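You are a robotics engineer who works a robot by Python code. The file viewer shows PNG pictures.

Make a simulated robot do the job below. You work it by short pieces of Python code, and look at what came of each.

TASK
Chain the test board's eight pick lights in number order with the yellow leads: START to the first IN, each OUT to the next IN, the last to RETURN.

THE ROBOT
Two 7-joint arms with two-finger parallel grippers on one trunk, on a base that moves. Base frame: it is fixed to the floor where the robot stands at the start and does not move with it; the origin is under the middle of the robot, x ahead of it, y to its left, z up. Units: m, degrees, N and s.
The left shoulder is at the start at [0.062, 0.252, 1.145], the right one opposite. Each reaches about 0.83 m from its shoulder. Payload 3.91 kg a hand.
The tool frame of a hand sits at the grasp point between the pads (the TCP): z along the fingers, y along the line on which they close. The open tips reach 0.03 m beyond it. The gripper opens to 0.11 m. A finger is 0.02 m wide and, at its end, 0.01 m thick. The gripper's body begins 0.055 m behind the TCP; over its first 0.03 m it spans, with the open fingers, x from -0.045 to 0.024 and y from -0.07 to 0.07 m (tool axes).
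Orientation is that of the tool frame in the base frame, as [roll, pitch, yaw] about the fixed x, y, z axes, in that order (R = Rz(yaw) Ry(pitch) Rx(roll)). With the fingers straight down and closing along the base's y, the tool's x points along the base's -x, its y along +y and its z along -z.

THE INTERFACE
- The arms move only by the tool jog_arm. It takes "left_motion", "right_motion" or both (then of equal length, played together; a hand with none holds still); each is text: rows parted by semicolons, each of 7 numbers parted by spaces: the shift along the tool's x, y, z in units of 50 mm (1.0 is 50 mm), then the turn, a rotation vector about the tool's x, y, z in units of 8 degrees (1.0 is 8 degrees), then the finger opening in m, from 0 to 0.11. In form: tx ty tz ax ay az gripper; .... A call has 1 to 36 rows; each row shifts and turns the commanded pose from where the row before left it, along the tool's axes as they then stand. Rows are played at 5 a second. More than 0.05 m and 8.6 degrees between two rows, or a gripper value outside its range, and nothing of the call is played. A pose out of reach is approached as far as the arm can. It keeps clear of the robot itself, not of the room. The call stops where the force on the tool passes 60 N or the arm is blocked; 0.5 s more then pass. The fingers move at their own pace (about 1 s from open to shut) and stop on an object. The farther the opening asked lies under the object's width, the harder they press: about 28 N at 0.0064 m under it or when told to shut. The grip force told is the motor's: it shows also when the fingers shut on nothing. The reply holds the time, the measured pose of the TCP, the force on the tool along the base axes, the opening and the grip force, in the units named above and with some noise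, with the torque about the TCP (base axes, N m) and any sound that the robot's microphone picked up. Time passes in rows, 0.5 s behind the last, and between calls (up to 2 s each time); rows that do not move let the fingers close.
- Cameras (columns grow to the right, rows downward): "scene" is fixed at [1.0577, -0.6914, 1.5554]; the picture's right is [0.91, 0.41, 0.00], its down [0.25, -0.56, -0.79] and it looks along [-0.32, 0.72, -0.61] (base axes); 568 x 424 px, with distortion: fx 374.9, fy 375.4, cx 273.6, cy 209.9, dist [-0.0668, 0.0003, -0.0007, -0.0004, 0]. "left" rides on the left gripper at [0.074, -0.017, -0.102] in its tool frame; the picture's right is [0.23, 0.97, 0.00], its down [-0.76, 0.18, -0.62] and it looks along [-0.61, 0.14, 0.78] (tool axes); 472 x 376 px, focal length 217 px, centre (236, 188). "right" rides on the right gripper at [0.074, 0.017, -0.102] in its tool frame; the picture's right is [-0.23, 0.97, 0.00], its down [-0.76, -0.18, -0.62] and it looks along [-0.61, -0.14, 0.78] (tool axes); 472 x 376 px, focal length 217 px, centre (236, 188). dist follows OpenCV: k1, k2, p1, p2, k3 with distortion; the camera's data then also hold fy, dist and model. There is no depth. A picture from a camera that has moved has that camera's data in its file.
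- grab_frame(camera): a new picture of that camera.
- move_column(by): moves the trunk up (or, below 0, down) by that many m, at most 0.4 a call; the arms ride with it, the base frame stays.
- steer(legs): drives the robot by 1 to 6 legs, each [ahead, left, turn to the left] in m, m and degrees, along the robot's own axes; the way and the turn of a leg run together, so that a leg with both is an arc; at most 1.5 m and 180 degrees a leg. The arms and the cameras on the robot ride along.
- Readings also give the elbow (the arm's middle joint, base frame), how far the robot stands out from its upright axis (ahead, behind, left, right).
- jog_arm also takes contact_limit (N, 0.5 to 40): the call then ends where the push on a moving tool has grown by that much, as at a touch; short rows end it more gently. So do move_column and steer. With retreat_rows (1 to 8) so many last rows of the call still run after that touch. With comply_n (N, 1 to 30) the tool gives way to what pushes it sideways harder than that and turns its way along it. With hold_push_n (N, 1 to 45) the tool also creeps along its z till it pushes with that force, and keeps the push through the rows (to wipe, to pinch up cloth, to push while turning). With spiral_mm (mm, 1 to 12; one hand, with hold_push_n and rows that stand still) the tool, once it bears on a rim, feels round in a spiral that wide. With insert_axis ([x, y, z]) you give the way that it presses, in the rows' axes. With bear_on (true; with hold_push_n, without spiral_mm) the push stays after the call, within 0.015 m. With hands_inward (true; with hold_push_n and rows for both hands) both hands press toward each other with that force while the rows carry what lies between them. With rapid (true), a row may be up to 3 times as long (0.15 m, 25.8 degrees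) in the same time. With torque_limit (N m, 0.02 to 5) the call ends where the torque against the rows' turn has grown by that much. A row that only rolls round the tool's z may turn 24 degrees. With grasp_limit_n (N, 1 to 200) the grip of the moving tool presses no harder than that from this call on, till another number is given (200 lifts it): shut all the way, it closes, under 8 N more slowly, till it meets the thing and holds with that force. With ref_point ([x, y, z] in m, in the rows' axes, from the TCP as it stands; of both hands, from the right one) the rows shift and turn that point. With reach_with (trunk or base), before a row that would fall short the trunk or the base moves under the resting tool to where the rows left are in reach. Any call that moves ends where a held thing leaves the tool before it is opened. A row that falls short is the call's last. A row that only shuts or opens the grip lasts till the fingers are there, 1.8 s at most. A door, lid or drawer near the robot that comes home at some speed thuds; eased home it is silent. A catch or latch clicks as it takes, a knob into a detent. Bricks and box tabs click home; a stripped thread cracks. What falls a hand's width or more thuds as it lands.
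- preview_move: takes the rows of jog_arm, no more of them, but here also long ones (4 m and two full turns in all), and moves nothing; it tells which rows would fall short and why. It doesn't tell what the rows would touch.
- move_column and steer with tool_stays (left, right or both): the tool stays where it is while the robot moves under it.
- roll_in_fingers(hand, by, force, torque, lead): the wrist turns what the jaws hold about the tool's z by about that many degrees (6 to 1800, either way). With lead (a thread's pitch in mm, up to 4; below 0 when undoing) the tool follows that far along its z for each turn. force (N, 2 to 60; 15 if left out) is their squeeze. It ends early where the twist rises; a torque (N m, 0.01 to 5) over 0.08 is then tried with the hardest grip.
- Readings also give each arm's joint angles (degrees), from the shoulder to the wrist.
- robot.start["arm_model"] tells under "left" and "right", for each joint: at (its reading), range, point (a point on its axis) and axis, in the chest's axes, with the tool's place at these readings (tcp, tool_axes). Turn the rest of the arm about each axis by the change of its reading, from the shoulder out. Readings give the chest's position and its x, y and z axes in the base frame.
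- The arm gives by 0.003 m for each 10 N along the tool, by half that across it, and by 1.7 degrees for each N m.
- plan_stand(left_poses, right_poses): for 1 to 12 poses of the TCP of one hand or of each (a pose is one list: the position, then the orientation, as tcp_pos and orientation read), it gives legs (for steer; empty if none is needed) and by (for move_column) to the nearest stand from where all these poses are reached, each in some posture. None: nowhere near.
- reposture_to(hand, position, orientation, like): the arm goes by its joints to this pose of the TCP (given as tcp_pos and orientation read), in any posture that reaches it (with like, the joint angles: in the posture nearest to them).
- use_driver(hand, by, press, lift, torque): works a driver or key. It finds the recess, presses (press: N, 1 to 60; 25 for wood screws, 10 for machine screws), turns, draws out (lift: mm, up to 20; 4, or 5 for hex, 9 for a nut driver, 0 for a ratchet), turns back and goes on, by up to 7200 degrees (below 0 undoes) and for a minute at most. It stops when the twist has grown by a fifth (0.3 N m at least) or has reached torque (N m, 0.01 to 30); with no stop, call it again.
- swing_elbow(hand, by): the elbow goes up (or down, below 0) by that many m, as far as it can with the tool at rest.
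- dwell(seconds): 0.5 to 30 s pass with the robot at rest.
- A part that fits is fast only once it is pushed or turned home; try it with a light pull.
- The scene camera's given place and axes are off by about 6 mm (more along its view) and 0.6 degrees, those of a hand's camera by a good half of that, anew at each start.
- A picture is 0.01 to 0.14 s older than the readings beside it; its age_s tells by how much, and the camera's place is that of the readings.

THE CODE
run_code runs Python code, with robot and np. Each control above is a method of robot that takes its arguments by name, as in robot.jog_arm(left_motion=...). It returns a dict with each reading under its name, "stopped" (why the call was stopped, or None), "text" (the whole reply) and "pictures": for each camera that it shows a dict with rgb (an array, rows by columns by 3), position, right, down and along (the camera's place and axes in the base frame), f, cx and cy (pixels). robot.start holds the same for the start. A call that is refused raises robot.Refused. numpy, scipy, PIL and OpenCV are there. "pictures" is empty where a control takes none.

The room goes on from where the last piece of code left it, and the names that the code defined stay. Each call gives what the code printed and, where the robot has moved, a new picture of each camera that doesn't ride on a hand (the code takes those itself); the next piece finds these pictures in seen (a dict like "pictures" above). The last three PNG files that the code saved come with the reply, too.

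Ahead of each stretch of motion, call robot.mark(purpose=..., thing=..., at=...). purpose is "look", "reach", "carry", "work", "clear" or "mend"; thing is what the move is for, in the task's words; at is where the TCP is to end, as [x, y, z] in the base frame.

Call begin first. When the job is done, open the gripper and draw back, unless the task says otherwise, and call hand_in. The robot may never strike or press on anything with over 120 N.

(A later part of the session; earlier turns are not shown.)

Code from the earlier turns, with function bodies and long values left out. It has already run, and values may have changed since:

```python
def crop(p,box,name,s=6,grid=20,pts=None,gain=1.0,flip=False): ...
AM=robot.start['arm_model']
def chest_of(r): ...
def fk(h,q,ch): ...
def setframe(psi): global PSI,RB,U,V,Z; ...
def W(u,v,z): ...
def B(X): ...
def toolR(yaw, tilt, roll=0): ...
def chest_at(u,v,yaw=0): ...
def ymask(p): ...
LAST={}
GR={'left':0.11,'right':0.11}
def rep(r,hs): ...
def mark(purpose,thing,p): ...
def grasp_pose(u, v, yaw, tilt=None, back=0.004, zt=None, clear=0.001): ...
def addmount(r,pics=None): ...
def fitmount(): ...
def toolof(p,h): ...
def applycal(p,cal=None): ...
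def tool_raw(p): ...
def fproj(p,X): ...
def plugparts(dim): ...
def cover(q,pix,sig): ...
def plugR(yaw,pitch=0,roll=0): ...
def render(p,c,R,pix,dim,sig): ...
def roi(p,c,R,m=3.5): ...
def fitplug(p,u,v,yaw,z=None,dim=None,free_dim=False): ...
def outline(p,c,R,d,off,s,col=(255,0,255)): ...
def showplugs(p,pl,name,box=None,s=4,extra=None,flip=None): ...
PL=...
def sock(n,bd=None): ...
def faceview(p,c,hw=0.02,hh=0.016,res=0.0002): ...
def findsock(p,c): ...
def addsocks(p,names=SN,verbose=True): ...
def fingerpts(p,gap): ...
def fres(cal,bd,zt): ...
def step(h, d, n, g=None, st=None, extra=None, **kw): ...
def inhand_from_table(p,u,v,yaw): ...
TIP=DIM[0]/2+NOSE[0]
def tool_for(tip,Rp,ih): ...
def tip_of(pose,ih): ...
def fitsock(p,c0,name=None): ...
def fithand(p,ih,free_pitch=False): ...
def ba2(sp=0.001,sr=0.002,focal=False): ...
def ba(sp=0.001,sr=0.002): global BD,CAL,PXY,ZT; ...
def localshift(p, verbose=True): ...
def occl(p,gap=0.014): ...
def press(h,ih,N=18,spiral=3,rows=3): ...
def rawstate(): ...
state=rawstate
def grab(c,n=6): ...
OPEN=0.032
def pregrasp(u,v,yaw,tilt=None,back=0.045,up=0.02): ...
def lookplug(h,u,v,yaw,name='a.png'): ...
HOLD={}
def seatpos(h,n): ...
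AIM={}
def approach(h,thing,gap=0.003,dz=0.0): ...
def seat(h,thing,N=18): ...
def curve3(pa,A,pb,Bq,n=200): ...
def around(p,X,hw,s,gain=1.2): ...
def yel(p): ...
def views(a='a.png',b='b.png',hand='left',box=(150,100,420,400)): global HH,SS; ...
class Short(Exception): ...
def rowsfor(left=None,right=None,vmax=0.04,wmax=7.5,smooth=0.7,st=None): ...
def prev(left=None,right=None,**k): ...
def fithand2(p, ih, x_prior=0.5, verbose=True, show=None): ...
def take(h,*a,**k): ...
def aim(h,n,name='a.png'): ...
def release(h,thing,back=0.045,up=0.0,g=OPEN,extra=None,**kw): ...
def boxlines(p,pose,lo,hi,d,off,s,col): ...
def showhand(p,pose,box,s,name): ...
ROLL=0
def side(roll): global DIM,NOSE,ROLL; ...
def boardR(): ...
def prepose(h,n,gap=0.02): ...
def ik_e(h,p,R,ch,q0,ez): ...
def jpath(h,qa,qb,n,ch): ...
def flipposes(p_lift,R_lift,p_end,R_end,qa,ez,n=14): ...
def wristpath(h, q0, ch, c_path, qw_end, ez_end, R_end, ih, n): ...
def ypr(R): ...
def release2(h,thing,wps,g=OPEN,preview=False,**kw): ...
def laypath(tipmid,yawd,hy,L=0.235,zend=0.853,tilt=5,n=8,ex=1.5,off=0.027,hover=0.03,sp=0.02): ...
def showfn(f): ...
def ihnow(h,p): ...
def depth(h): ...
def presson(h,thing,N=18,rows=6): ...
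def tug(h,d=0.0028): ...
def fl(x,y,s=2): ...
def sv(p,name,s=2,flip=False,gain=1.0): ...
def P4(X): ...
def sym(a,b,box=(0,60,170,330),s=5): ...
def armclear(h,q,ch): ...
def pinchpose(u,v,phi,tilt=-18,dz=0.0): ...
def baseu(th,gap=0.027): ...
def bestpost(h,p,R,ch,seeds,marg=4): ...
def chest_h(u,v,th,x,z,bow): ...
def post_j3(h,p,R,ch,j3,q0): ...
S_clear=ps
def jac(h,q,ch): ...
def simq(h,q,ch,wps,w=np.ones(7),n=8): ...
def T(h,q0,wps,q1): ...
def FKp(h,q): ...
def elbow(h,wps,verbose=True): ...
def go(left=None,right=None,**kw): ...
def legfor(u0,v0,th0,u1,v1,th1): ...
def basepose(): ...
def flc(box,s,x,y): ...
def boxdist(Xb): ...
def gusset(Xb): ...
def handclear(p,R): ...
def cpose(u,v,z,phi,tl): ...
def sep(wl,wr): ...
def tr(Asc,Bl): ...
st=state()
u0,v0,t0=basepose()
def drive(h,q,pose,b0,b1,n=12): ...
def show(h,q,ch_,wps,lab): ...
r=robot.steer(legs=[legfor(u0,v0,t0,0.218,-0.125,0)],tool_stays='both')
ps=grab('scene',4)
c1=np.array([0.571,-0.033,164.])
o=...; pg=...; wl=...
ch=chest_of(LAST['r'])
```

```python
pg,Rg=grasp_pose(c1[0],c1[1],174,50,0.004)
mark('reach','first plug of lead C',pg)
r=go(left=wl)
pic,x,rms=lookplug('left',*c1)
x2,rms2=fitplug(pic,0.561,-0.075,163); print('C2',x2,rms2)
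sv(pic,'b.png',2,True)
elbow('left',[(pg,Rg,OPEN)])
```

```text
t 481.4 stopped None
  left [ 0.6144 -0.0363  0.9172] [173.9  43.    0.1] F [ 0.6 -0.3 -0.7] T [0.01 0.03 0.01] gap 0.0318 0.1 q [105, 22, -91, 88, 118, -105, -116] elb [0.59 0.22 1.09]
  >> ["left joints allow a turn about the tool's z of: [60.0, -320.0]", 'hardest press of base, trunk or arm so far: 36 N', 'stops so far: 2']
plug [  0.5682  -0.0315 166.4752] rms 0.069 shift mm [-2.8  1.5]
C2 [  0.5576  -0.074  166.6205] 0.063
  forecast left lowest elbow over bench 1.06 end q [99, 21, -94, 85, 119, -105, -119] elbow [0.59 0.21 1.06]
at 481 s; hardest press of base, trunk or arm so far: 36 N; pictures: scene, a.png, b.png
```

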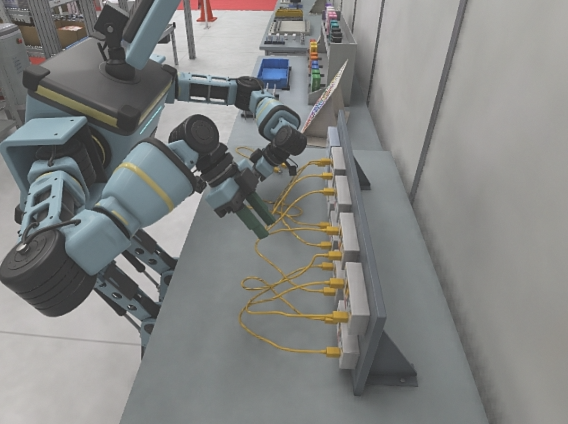

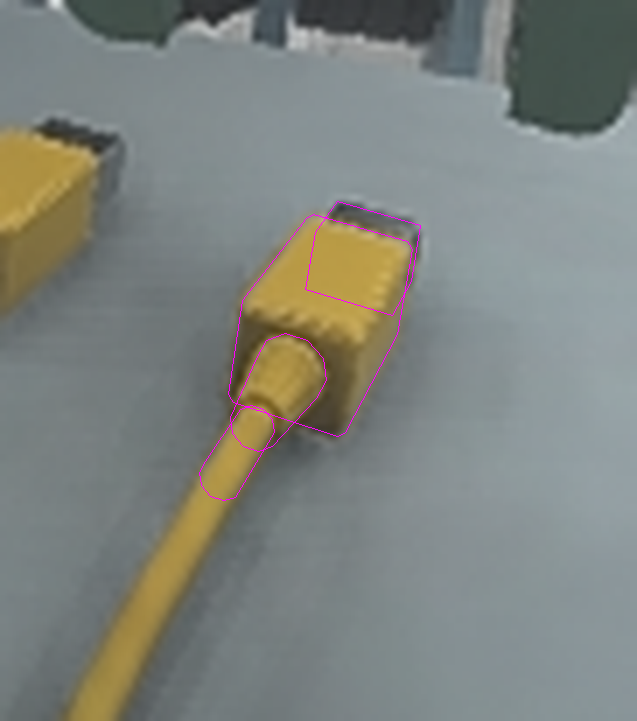

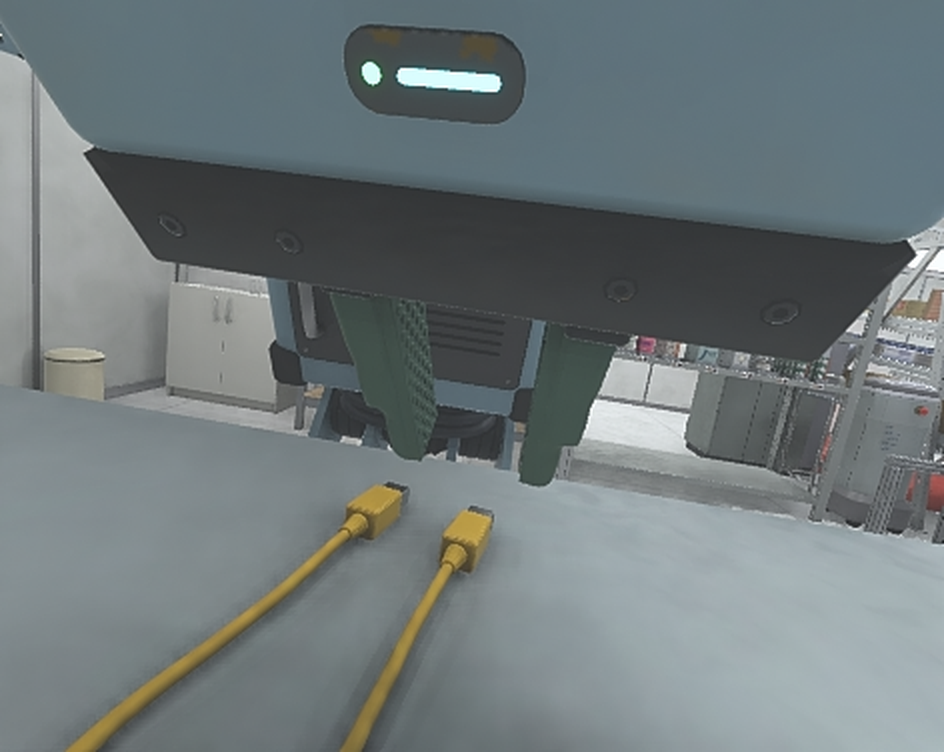

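```python
PL['C2']=x2
xx=np.array([x[0]+0.0005,x[1],172.0])
out=take('left',xx,'first plug of lead C',tilt=50,back=0.004,clear=0.0003,name='b.png')
st=state(); pR,RR=st['right']; pL,RL=st['left']
preR,RgR,pgR=pregrasp(x2[0],x2[1],-172,36)
wl=[(pL+Z*0.02,RL,0,0.012),(W(0.572,0.125,0.888),toolR(170,47),0,0.018)]
wr=[(W(0.63,-0.30,1.10),toolR(-85,34),OPEN),(W(0.60,-0.12,1.03),toolR(-150,34),OPEN),(preR,RgR,OPEN)]
elbow('left',wl); elbow('right',wr+[(pgR,RgR,OPEN)]); n_,t_=prev(left=wl,right=wr); print(n_,t_); d=sep(wl,wr)
g=LAST['r']['left_finger_gap']
if 0.0134<g<0.015 and 'every row' in t_ and d.min()>0.165:
    mark('reach','second plug of lead C',pgR)
    r=go(left=wl,right=wr)
    pic,x,rms=lookplug('right',x2[0],x2[1],-170)
    sv(pic,'c.png',2,True)
```

```text
t 483.4 stopped None
  left [ 0.5894 -0.0318  0.8669] [172.1  50.   -0.1] F [ 0.3 -0.2  0.7] T [ 0.03 -0.03  0.  ] gap 0.014 27.9 q [102, 20, -98, 85, 121, -103, -121] elb [0.59 0.21 1.07]
  >> ["left joints allow a turn about the tool's z of: [50.0, -320.0]", 'hardest press of base, trunk or arm so far: 36 N', 'stops so far: 2']
plug in tool [0.0021 0.0006 0.0301] yaw 173.72159464212893 172.1 0.173
ahead of tip corner mm 5.1 corner z 0.8405
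  forecast left lowest elbow over bench 1.07 end q [106, 46, -100, 102, 114, -107, -131] elbow [0.53 0.34 1.1 ]
  forecast right lowest elbow over bench 1.16 end q [120, -6, -118, 78, -44, 78, 60] elbow [ 0.61 -0.32  1.16]
25 every row is in reach
sep [0.5  0.49 0.48 0.46 0.44 0.43 0.42 0.41 0.4  0.4  0.39 0.38 0.36 0.35 0.34 0.33 0.31 0.3  0.29 0.27 0.25 0.23 0.21 0.2  0.2 ]
t 488.9 stopped None
  left [0.5714 0.1232 0.8868] [169.8  47.3  -0.1] F [-0.   0.4 -0.3] T [ 0.02  0.02 -0.01] gap 0.014 27.8 q [109, 44, -104, 102, 116, -105, -132] elb [0.53 0.33 1.11]
  right [ 0.599  -0.0681  0.9284] [-171.9   36.     0.2] F [-0.1 -0.8  0.2] T [-0.03 -0.04 -0.02] gap 0.032 0.0 q [129, -8, -121, 74, -34, 83, 54] elb [ 0.6  -0.31  1.21]
  >> ["left joints allow a turn about the tool's z of: [40.0, -320.0]", "right joints allow a turn about the tool's z of: [40.0, -240.0]", 'hardest press of base, trunk or arm so far: 36 N', 'stops so far: 2']
plug [   0.5533   -0.0743 -159.5576] rms 0.066 shift mm [-4.3 -0.3]
at 489 s; hardest press of base, trunk or arm so far: 36 N; pictures: scene, b.png, a.png, c.png
```

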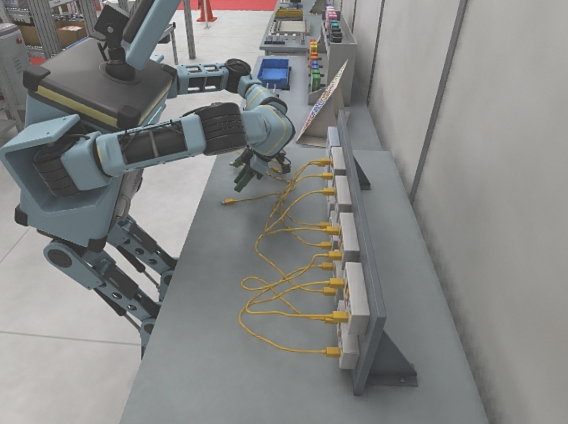

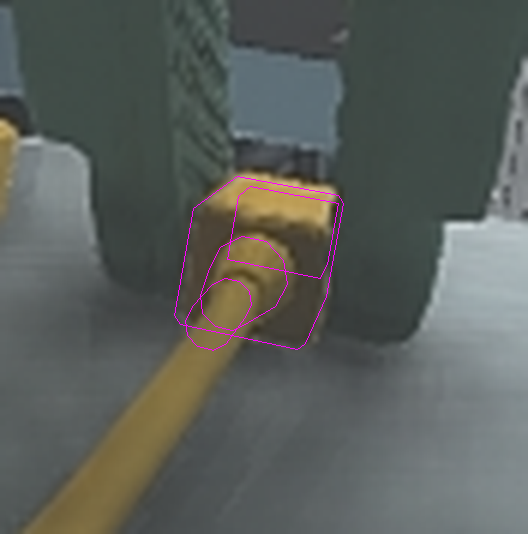

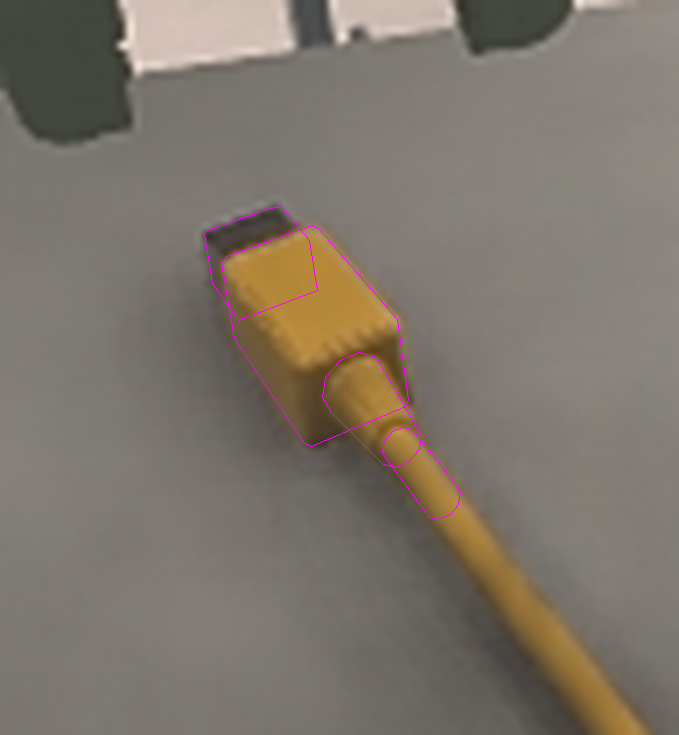

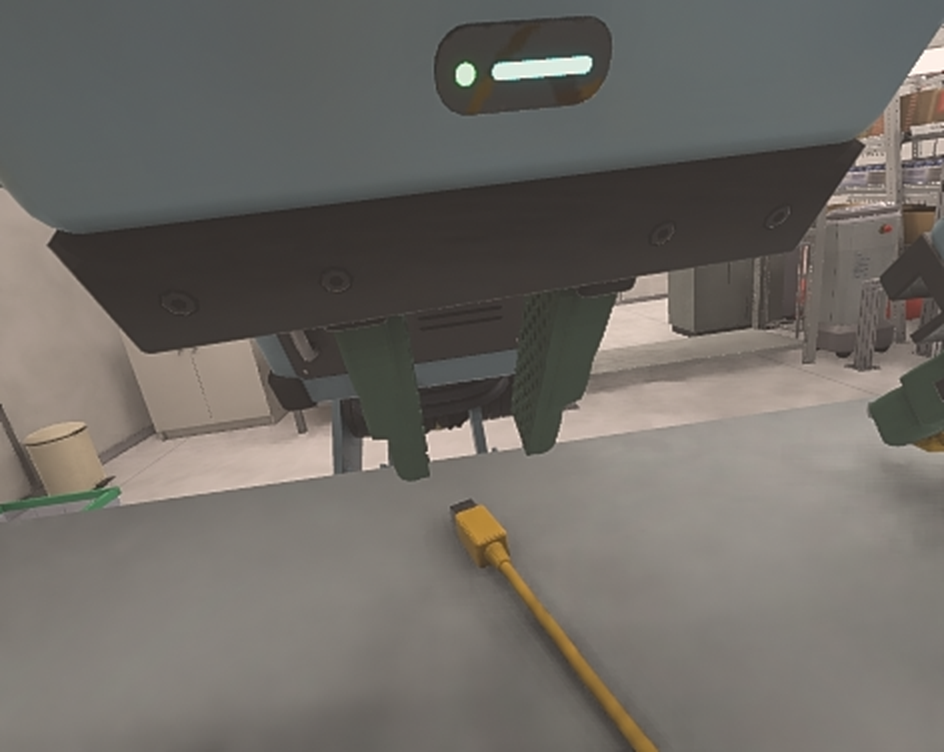

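```python
xx=np.array([x[0]+0.001,x[1],-168.0])
out=take('right',xx,'second plug of lead C',tilt=37,back=0.0062,clear=0.0003,name='b.png')
ps=grab('scene',4); crop(ps,(200,130,350,270),'a.png',s=7,grid=40)
```

```text
t 491.0 stopped None
  right [ 0.5703 -0.0711  0.87  ] [-168.4   37.2   -0.2] F [ 0.2 -2.1  5. ] T [-0.13  0.04  0.03] gap 0.014 27.5 q [121, -9, -122, 76, -41, 79, 55] elb [ 0.6  -0.31  1.17]
  >> ["right joints allow a turn about the tool's z of: [50.0, -240.0]", 'hardest press of base, trunk or arm so far: 36 N', 'stops so far: 2']
plug in tool [ 0.0008 -0.0006  0.0282] yaw -170.395254035244 -168.4 0.147
ahead of tip corner mm 6.3 corner z 0.8395
at 491 s; hardest press of base, trunk or arm so far: 36 N; pictures: scene, b.png, a.png
```

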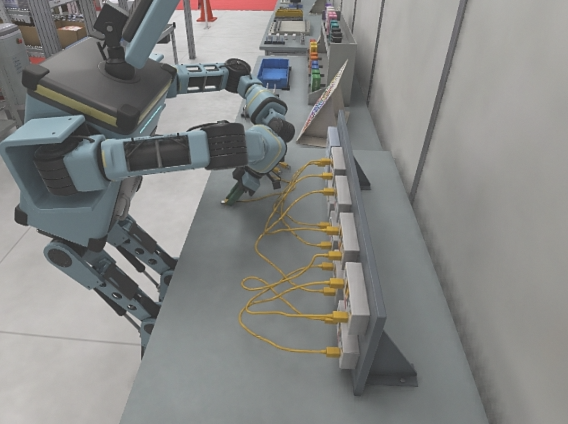

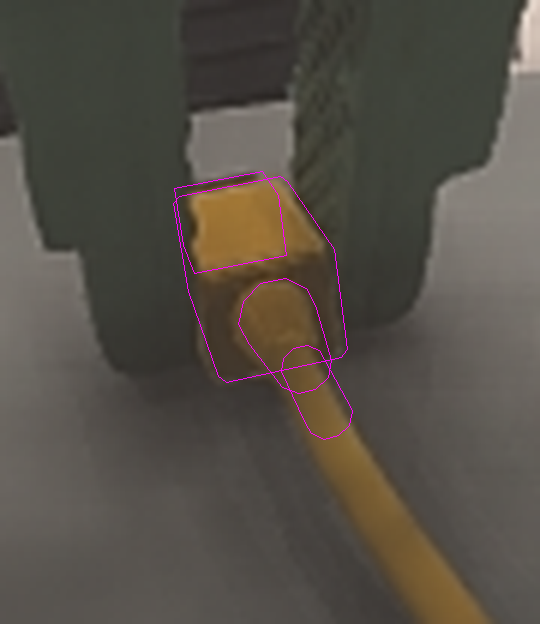

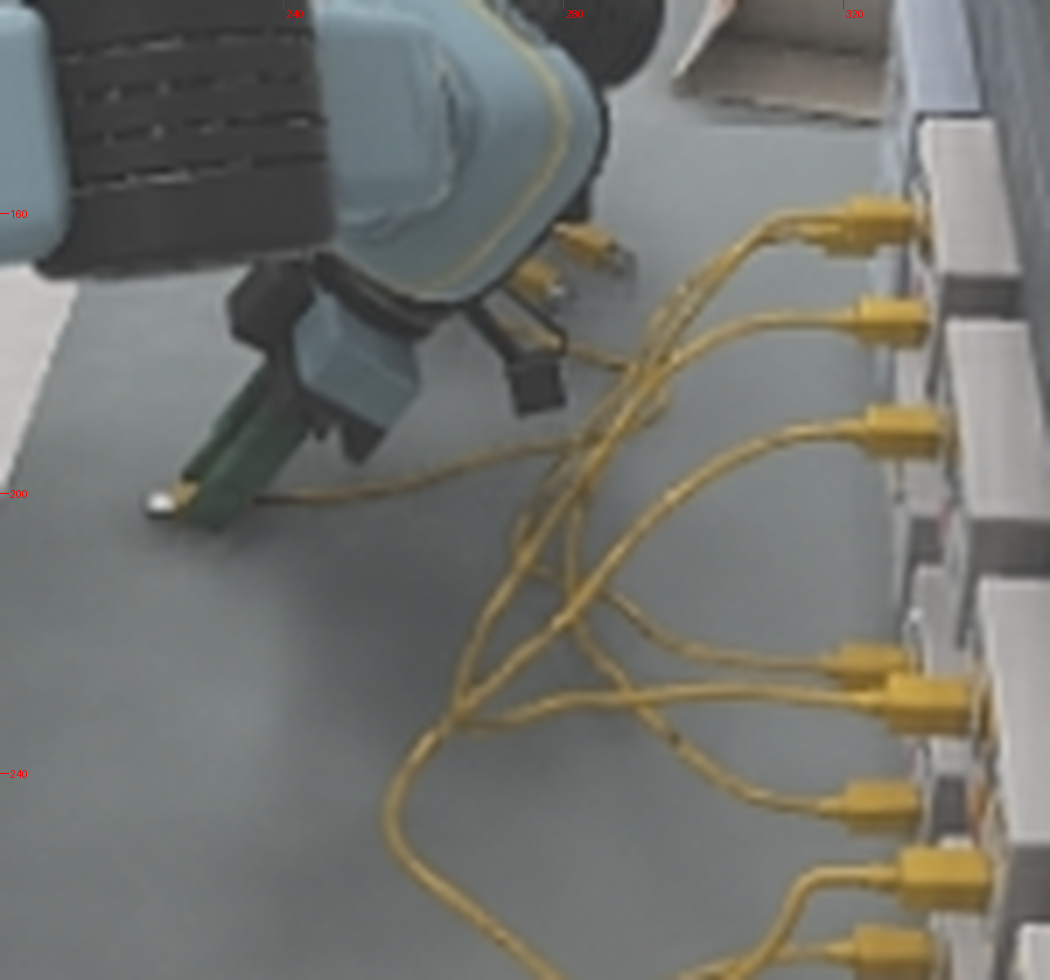

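```python
print(state())
ps=grab('scene',3)
sv(ps,'s.png',2)
```

```text
{'left': (array([0.4915, 0.3169, 0.8866]), array([[ 0.6673,  0.1808, -0.7225],
       [ 0.1235, -0.9835, -0.1321],
       [-0.7344, -0.0011, -0.6787]])), 'right': (array([0.5596, 0.1342, 0.8695]), array([[ 0.6737,  0.5324, -0.5125],
       [ 0.4253, -0.8465, -0.3203],
       [-0.6044, -0.0022, -0.7967]]))}
at 491 s; hardest press of base, trunk or arm so far: 36 N; pictures: s.png
```

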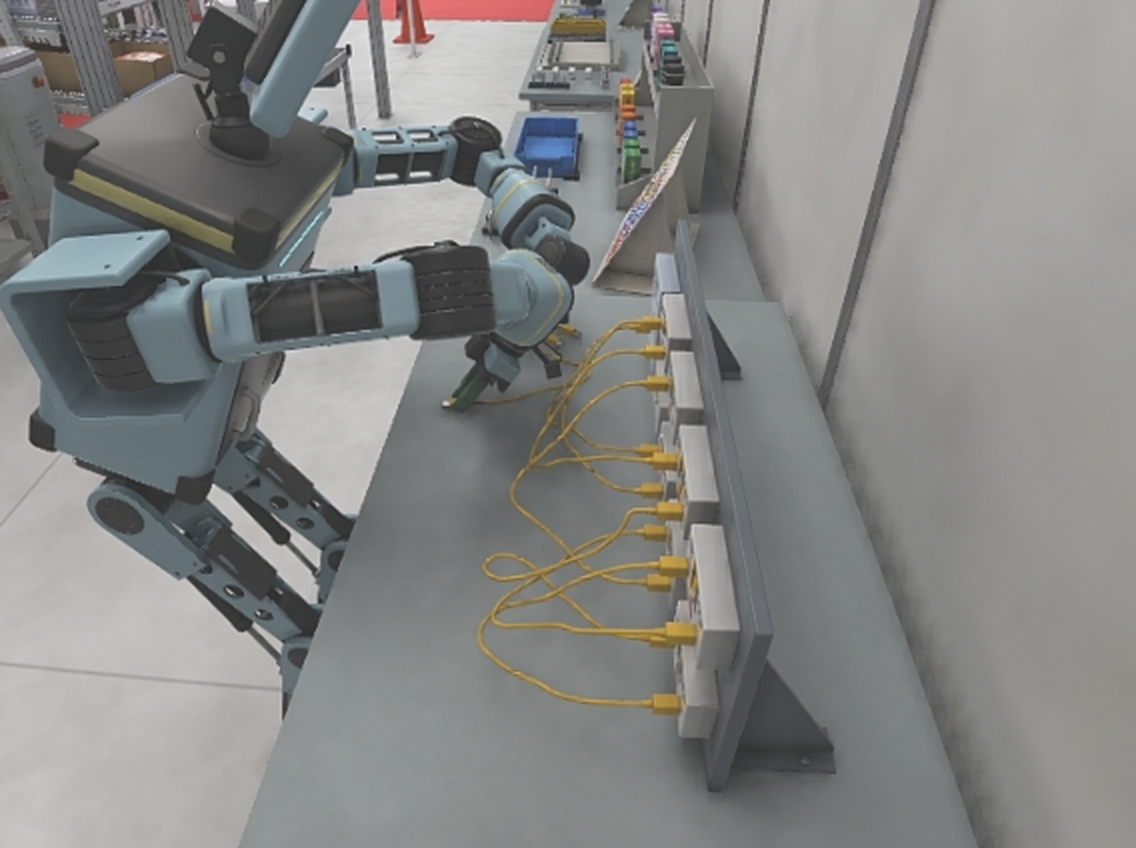

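```python
print(HOLD,GR,ROLL,TIP)
pl=grab('left',4);pr=grab('right',4)
sv(pl,'l.png',2,True);sv(pr,'r.png',2,True)
```

```text
{'left': (array([0.0021, 0.0006, 0.0301]), array([[-0.643 , -0.    , -0.7659],
       [-0.    ,  1.    ,  0.    ],
       [ 0.7659, -0.    , -0.643 ]])), 'leftpic': {'position': array([0.6819, 0.219 , 0.8763]), 'right': array([ 0.3548, -0.9186, -0.1738]), 'down': array([ 0.0354, -0.1726,  0.9844]), 'along': array([-0.9343, -0.3554, -0.0287]), 'f': 217.3, 'cx': 236.0, 'cy': 188.0, 'age_s': 0.021, 'rgb': array([[[126.5   , 135.8333, 139.8333],
        [129.1667, 138.6667, 142.1667],
        [131.    , 140.3333, 143.6667],
        ...,
        [102.1667, 110.1667, 113.    ],
        [101.6667, 109.6667, 111.8333],
        [100.    , 107.8333, 110.3333]],

       [[129.6667, 139.    , 142.5   ],
        [130.3333, 139.6667, 143.3333],
        [131.8333, 141.1667, 144.6667],
        ...,
        [101.6667, 109.5   , 112.1667],
        [102.8333, 111.1667, 113.5   ],
        [101.1667, 109.6667, 112.1667]],

       [[131.    , 140.    , 143.8333],
        [131.8333, 141.    , 144.6667],
        [131.6667, 140.6667, 144.3333],
        ...,
        [102.8333, 110.8333, 113.6667],
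        [102.5   , 111.    , 113.6667],
        [101.6667, 110.    , 112.8333]],

       ...,

       [[106.1667, 124.5   , 130.3333],
        [106.3333, 124.8333, 130.6667],
        [106.    , 124.5   , 130.5   ],
        ...,
        [101.    , 119.1667, 124.8333],
        [101.3333, 119.5   , 125.1667],
        [100.8333, 119.1667, 125.    ]],

       [[105.5   , 124.1667, 130.    ],
        [106.3333, 124.8333, 130.6667],
        [106.    , 124.5   , 130.6667],
        ...,
        [ 99.8333, 118.1667, 124.    ],
        [101.    , 118.6667, 124.6667],
        [100.5   , 118.6667, 124.6667]],

       [[105.6667, 124.1667, 130.1667],
        [106.3333, 124.8333, 131.    ],
        [106.5   , 124.8333, 130.5   ],
        ...,
        [100.5   , 118.8333, 124.5   ],
        [100.1667, 118.3333, 124.5   ],
        [100.    , 118.6667, 124.6667]]], shape=(376, 472, 3), dtype=float32), 'r': {'stopped': None, 'text': 'taken', 'taken': ''}, 'cam': 'left', 'raw': (array([0.6816, 0.2207, 0.8761]), array([[ 0.3576,  0.0283, -0.9334],
       [-0.9171, -0.1779, -0.3567],
       [-0.1761,  0.9836, -0.0376]])), 'R': array([[ 0.3548,  0.0354, -0.9343],
       [-0.9186, -0.1726, -0.3554],
       [-0.1738,  0.9844, -0.0287]]), 'Y4': array([[0., 0., 0., ..., 0., 0., 0.],
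       [0., 0., 0., ..., 0., 0., 0.],
       [0., 0., 0., ..., 0., 0., 0.],
       ...,
       [0., 0., 0., ..., 0., 0., 0.],
       [0., 0., 0., ..., 0., 0., 0.],
       [0., 0., 0., ..., 0., 0., 0.]], shape=(376, 472), dtype=float32)}, 'right': (array([ 0.0008, -0.0006,  0.0282]), array([[-0.7967, -0.    , -0.6044],
       [ 0.    ,  1.    , -0.    ],
       [ 0.6044, -0.    , -0.7967]])), 'rightpic': {'position': array([0.6711, 0.1834, 0.9056]), 'right': array([ 0.368 , -0.9198,  0.1361]), 'down': array([-0.2846,  0.028 ,  0.9583]), 'along': array([-0.8852, -0.3914, -0.2514]), 'f': 217.3, 'cx': 236.0, 'cy': 188.0, 'age_s': 0.044, 'rgb': array([[[111.5   , 109.    , 102.6667],
        [112.3333, 109.1667, 103.1667],
        [112.6667, 109.1667, 103.5   ],
        ...,
        [ 95.5   ,  91.5   ,  86.3333],
        [ 95.5   ,  91.3333,  86.6667],
        [ 94.6667,  91.5   ,  86.5   ]],

       [[114.    , 110.6667, 104.8333],
        [114.5   , 111.3333, 105.5   ],
        [115.3333, 112.    , 106.1667],
        ...,
        [ 96.    ,  91.8333,  87.    ],
        [ 96.5   ,  92.5   ,  87.8333],
        [ 96.5   ,  92.6667,  88.5   ]],

       [[114.8333, 111.5   , 105.5   ],
        [115.5   , 112.1667, 106.3333],
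        [116.1667, 112.8333, 106.8333],
        ...,
        [ 96.1667,  91.6667,  87.5   ],
        [ 96.    ,  92.    ,  87.3333],
        [ 95.6667,  92.    ,  87.3333]],

       ...,

       [[108.5   , 113.3333, 111.5   ],
        [108.    , 114.    , 111.5   ],
        [108.1667, 114.3333, 112.    ],
        ...,
        [ 90.5   ,  94.6667,  93.1667],
        [ 90.5   ,  94.8333,  93.    ],
        [ 90.    ,  94.3333,  92.6667]],

       [[108.5   , 113.3333, 111.3333],
        [107.6667, 113.6667, 111.3333],
        [106.6667, 113.1667, 110.6667],
        ...,
        [ 90.5   ,  94.6667,  92.8333],
        [ 90.5   ,  94.6667,  93.    ],
        [ 90.    ,  94.3333,  92.6667]],

       [[108.1667, 113.3333, 111.    ],
        [108.    , 113.8333, 111.3333],
        [107.1667, 113.1667, 110.8333],
        ...,
        [ 90.5   ,  94.1667,  92.8333],
        [ 90.6667,  94.3333,  92.6667],
        [ 90.3333,  94.    ,  92.5   ]]], shape=(376, 472, 3), dtype=float32), 'r': {'stopped': None, 'text': 'taken', 'taken': ''}, 'cam': 'right', 'raw': (array([0.6706, 0.1837, 0.9056]), array([[ 0.3651, -0.2884, -0.8852],
       [-0.9211,  0.0263, -0.3885],
       [ 0.1353,  0.9572, -0.256 ]])), 'R': array([[ 0.368 , -0.2846, -0.8852],
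       [-0.9198,  0.028 , -0.3914],
       [ 0.1361,  0.9583, -0.2514]]), 'Y4': array([[0., 0., 0., ..., 0., 0., 0.],
       [0., 0., 0., ..., 0., 0., 0.],
       [0., 0., 0., ..., 0., 0., 0.],
       ...,
       [0., 0., 0., ..., 0., 0., 0.],
       [0., 0., 0., ..., 0., 0., 0.],
       [0., 0., 0., ..., 0., 0., 0.]], shape=(376, 472), dtype=float32)}, 'right0': (array([ 0.0008, -0.0006,  0.0282]), array([[-0.7967, -0.    , -0.6044],
       [ 0.    ,  1.    , -0.    ],
       [ 0.6044, -0.    , -0.7967]])), 'left0': (array([0.0021, 0.0006, 0.0301]), array([[-0.643 , -0.    , -0.7659],
       [-0.    ,  1.    ,  0.    ],
       [ 0.7659, -0.    , -0.643 ]]))} {'left': 0, 'right': 0.0} 0 0.0245
at 491 s; hardest press of base, trunk or arm so far: 36 N; pictures: l.png, r.png
```

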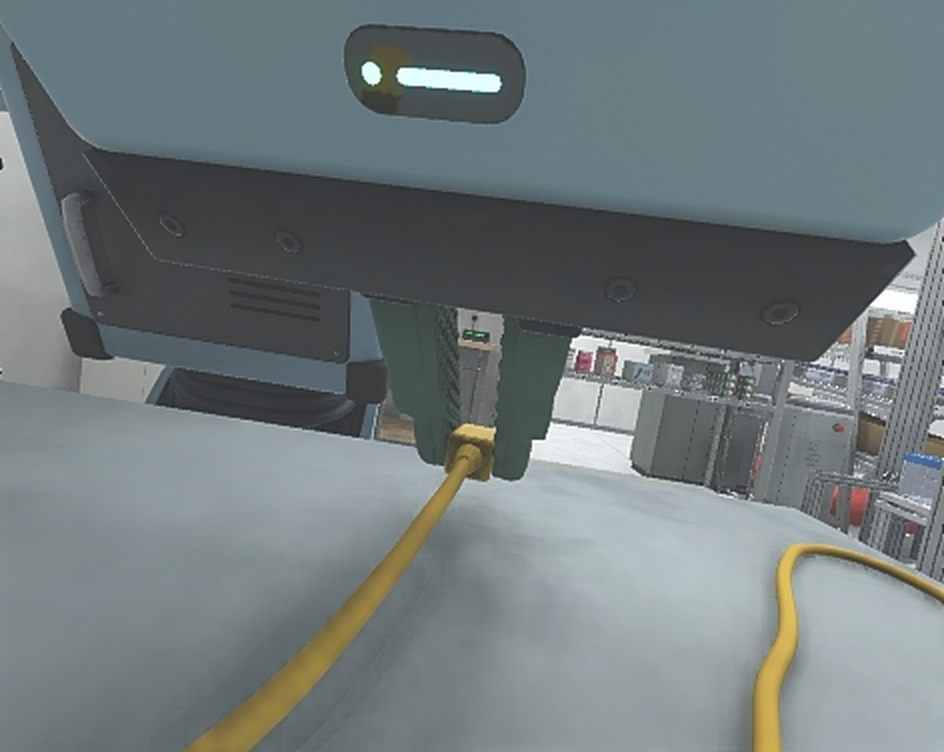

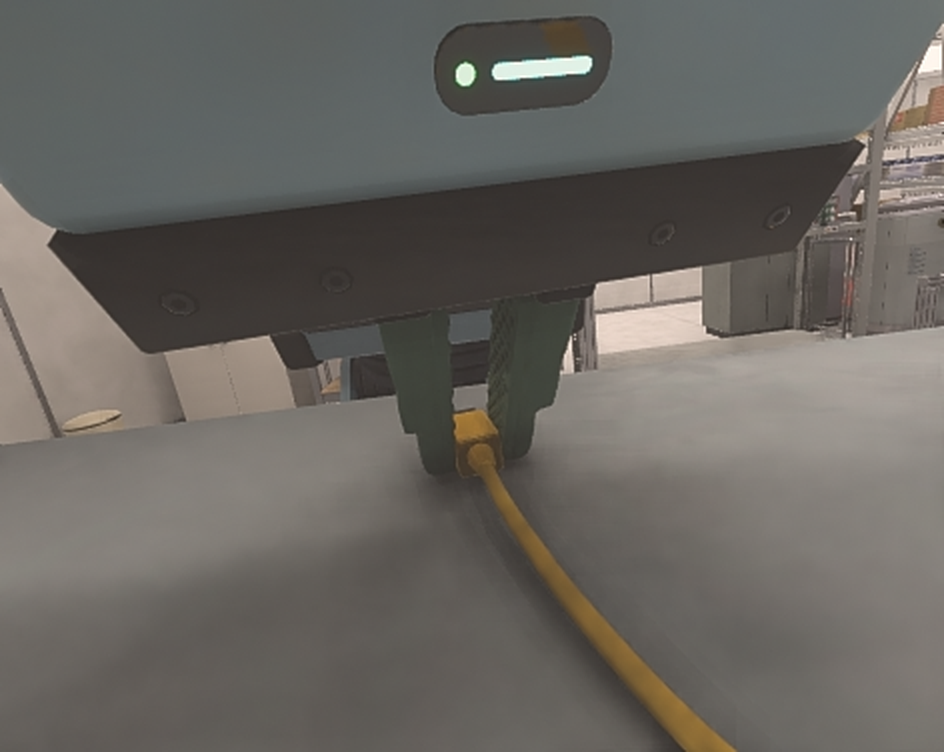

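```python
ps=grab('scene',8)
crop(ps,(215,140,365,290),'c.png',7)
pi,Ri=prepose('right','U2out'); print(B(pi),ypr(Ri))
pj,Rj=prepose('left','L1in'); print(B(pj),ypr(Rj))
wl=[(W(0.555,0.12,0.93),toolR(170,45),0.0,0.02),(W(0.55,0.12,1.0),toolR(195,40),0.0),(W(0.61,0.07,1.04),toolR(-90,35),0.0),(W(0.70,0.0,1.02),toolR(-10,45),0.0)]
wr=[(W(0.55,-0.075,0.92),toolR(-168,37),0.0,0.02),(W(0.55,-0.1,1.0),toolR(-150,35),0.0),(W(0.61,-0.18,1.06),toolR(-90,30),0.0),(W(0.72,-0.27,1.09),toolR(-10,37),0.0)]
sep(wl,wr);elbow('left',wl);elbow('right',wr);print(prev(wl,wr))
```

```text
[ 0.7963 -0.3199  1.0357] [-0.3 37.2 -0. ]
[ 0.7921 -0.0922  0.9241] [-0.3 50.   0. ]
sep [0.2  0.2  0.2  0.2  0.2  0.21 0.22 0.22 0.23 0.23 0.23 0.24 0.24 0.25 0.25 0.26 0.26 0.26 0.26 0.26 0.27 0.27 0.27 0.27 0.27 0.28 0.28 0.28 0.28 0.28]
  forecast left lowest elbow over bench 1.12 end q [127, 43, -101, 134, 48, -77, 89] elbow [0.54 0.33 1.2 ]
  forecast right lowest elbow over bench 1.18 end q [146, 34, -107, 121, -105, 81, -82] elbow [ 0.53 -0.54  1.29]
(30, 'every row is in reach')
at 491 s; hardest press of base, trunk or arm so far: 36 N; pictures: scene, c.png
```

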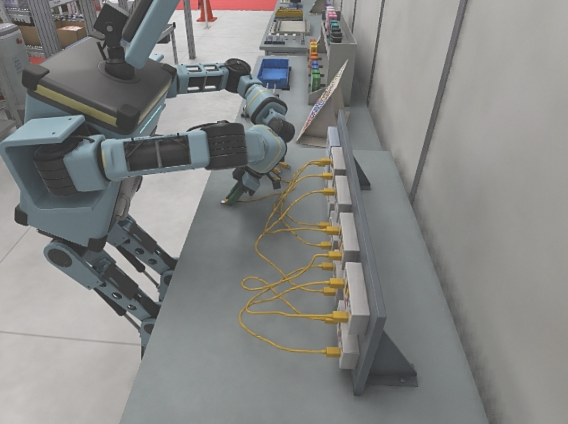

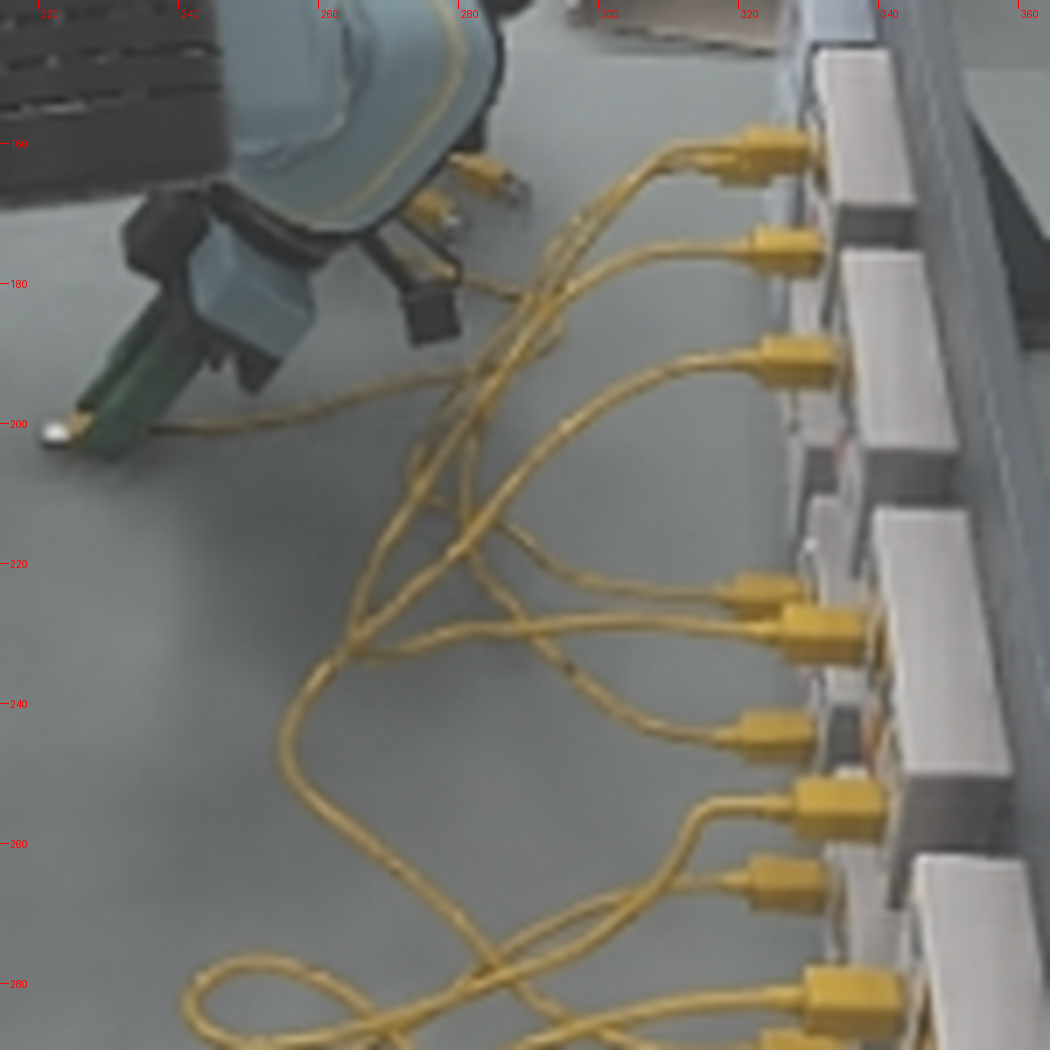

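```python
wl=[(W(0.54,0.118,0.905),toolR(172,45),0.0,0.02),(W(0.53,0.11,0.96),toolR(180,41),0.0,0.03),(W(0.545,0.10,1.02),toolR(205,37),0.0)]
wr=[(W(0.54,-0.08,0.89),toolR(-168,35),0.0,0.02),(W(0.53,-0.09,0.955),toolR(-162,32),0.0,0.03),(W(0.55,-0.11,1.02),toolR(-142,30),0.0)]
sep(wl,wr);elbow('left',wl);elbow('right',wr);print(prev(wl,wr))
robot.mark(purpose='carry',thing='yellow lead for OUT of light 7 and IN of light 8',at=[float(x) for x in seatpos('right','U2out')])
r=go(left=wl,right=wr)
ps=grab('scene',6);crop(ps,(195,110,365,280),'c.png',6)
```

```text
sep [0.2  0.2  0.2  0.2  0.2  0.2  0.2  0.21 0.21 0.21 0.21]
  forecast left lowest elbow over bench 1.12 end q [123, 61, -96, 120, 131, -93, -95] elbow [0.47 0.4  1.17]
  forecast right lowest elbow over bench 1.18 end q [140, -2, -110, 94, -43, 90, 45] elbow [ 0.58 -0.34  1.28]
(11, 'every row is in reach')
t 493.7 stopped None
  left [0.5452 0.0995 1.0197] [-154.9   37.2    0.2] F [-0.2  0.3  0.5] T [-0.03 -0.01  0.  ] gap 0.014 28.2 q [125, 61, -96, 120, 132, -93, -95] elb [0.47 0.4  1.17]
  right [ 0.5479 -0.1075  1.0202] [-141.7   30.     0.2] F [-0.4 -0.5  0.4] T [-0.03  0.    0.  ] gap 0.014 27.7 q [141, -2, -109, 94, -42, 91, 45] elb [ 0.58 -0.34  1.28]
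  >> ["left joints allow a turn about the tool's z of: [80.0, -290.0]", "right joints allow a turn about the tool's z of: [80.0, -230.0]", 'hardest press of base, trunk or arm so far: 36 N', 'stops so far: 2']
at 494 s; hardest press of base, trunk or arm so far: 36 N; pictures: scene, c.png
```

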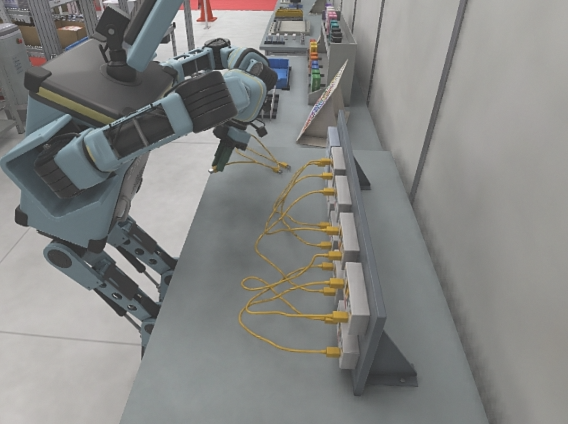

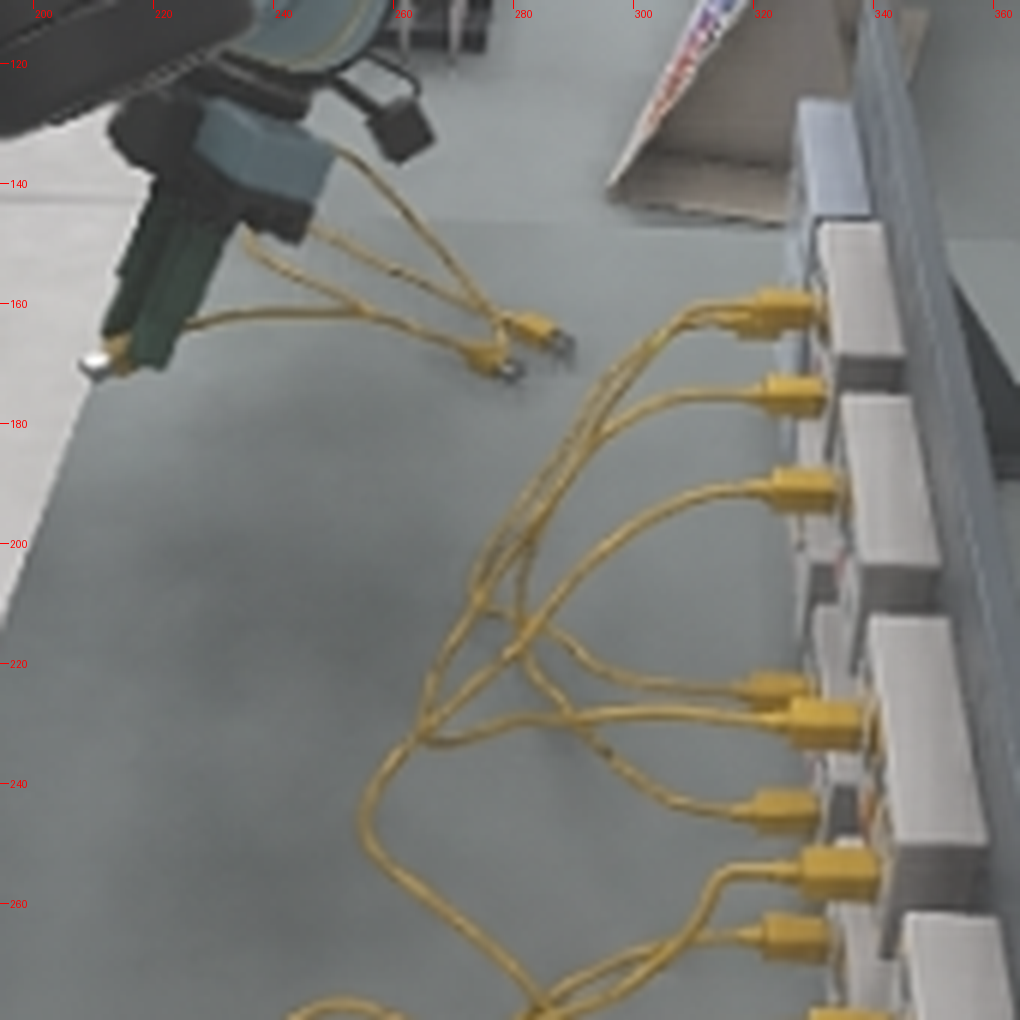

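```python
pi,Ri=prepose('right','U2out')
wl=[(W(0.60,0.05,1.05),toolR(-90,35),0.0),(W(0.66,-0.01,1.06),toolR(-35,40),0.0),(W(0.69,-0.04,1.04),toolR(-10,46),0.0),(W(0.70,-0.04,1.02),toolR(-5,48),0.0)]
wr=[(W(0.585,-0.165,1.07),toolR(-90,28),0.0),(W(0.66,-0.245,1.10),toolR(-35,33),0.0),(W(0.745,-0.31,1.07),toolR(-4,37),0.0,0.03),(pi,Ri,0.0,0.015)]
sep(wl,wr);elbow('left',wl);elbow('right',wr);print(prev(wl,wr))
```

```text
sep [0.21 0.21 0.21 0.22 0.22 0.22 0.23 0.23 0.23 0.24 0.25 0.25 0.25 0.26 0.26 0.27 0.27 0.28 0.29 0.3  0.3  0.3  0.3  0.3  0.3  0.3 ]
  forecast left lowest elbow over bench 1.17 end q [133, 31, -107, 131, 48, -81, 103] elbow [0.57 0.27 1.23]
  forecast right lowest elbow over bench 1.23 end q [136, 42, -108, 111, -114, 68, -104] elbow [ 0.53 -0.58  1.23]
(26, 'every row is in reach')
at 494 s; hardest press of base, trunk or arm so far: 36 N; pictures: scene
```

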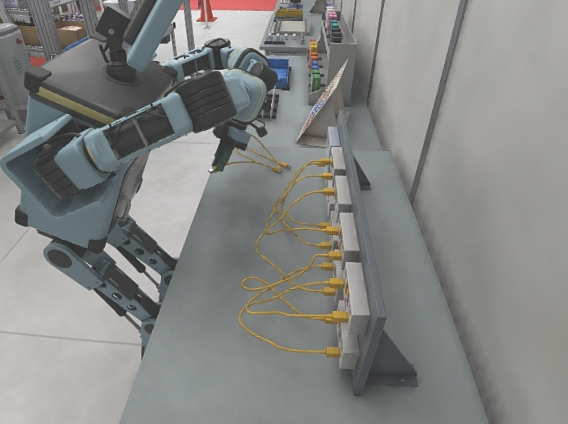

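```python
wl=[(W(0.60,0.05,1.05),toolR(-90,35),0.0),(W(0.66,-0.015,1.065),toolR(-35,40),0.0),(W(0.695,-0.05,1.05),toolR(-10,46),0.0),(W(0.705,-0.055,1.035),toolR(-8,48),0.0)]
sep(wl,wr)
mark('carry','yellow lead to OUT of light 7',seatpos('right','U2out'))
r=go(left=wl,right=wr)
p=aim('right','U2out','a.png');print(AIM['rightok'])
sv(p,'r.png',2,True)
ps=grab('scene',6);crop(ps,(195,110,365,280),'c.png',6)
```

```text
sep [0.21 0.21 0.21 0.22 0.22 0.22 0.23 0.23 0.23 0.24 0.25 0.25 0.25 0.26 0.26 0.27 0.27 0.28 0.29 0.3  0.3  0.29 0.29 0.28 0.28 0.28]
t 499.2 stopped None
  left [ 0.7056 -0.0557  1.0356] [-8.  48.3  0.1] F [-0.1  1.   1.2] T [-0.03 -0.01  0.01] gap 0.014 27.4 q [132, 31, -104, 130, 48, -80, 99] elb [0.57 0.27 1.23]
  right [ 0.7977 -0.322   1.0343] [-0.4 37.2  0. ] F [ 0.3  0.3 -0.2] T [-0.02  0.01  0.  ] gap 0.014 28.4 q [137, 42, -110, 111, -114, 67, -103] elb [ 0.53 -0.58  1.24]
  >> ["left joints allow a turn about the tool's z of: [300.0, -130.0]", "right joints allow a turn about the tool's z of: [320.0, -70.0]", 'hardest press of base, trunk or arm so far: 36 N', 'stops so far: 2']
in hand: table [-0.01  0.45 -0.03 -0.93] now [-0.    0.59 -0.23 -1.1 ]
board shift mm [ 1.07 -1.25 -0.02] ['L1out'] res [ 0. -0.]
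socket shift v,z mm [ 0.97 -0.38] sd [0.06 0.09] rms 0.041 hi/lo 134 46
tip - socket [-0.0203 -0.0024 -0.0032] socket - model [ 1.1 -0.3 -0.4]
False
at 499 s; hardest press of base, trunk or arm so far: 36 N; pictures: scene, a.png, r.png, c.png
```

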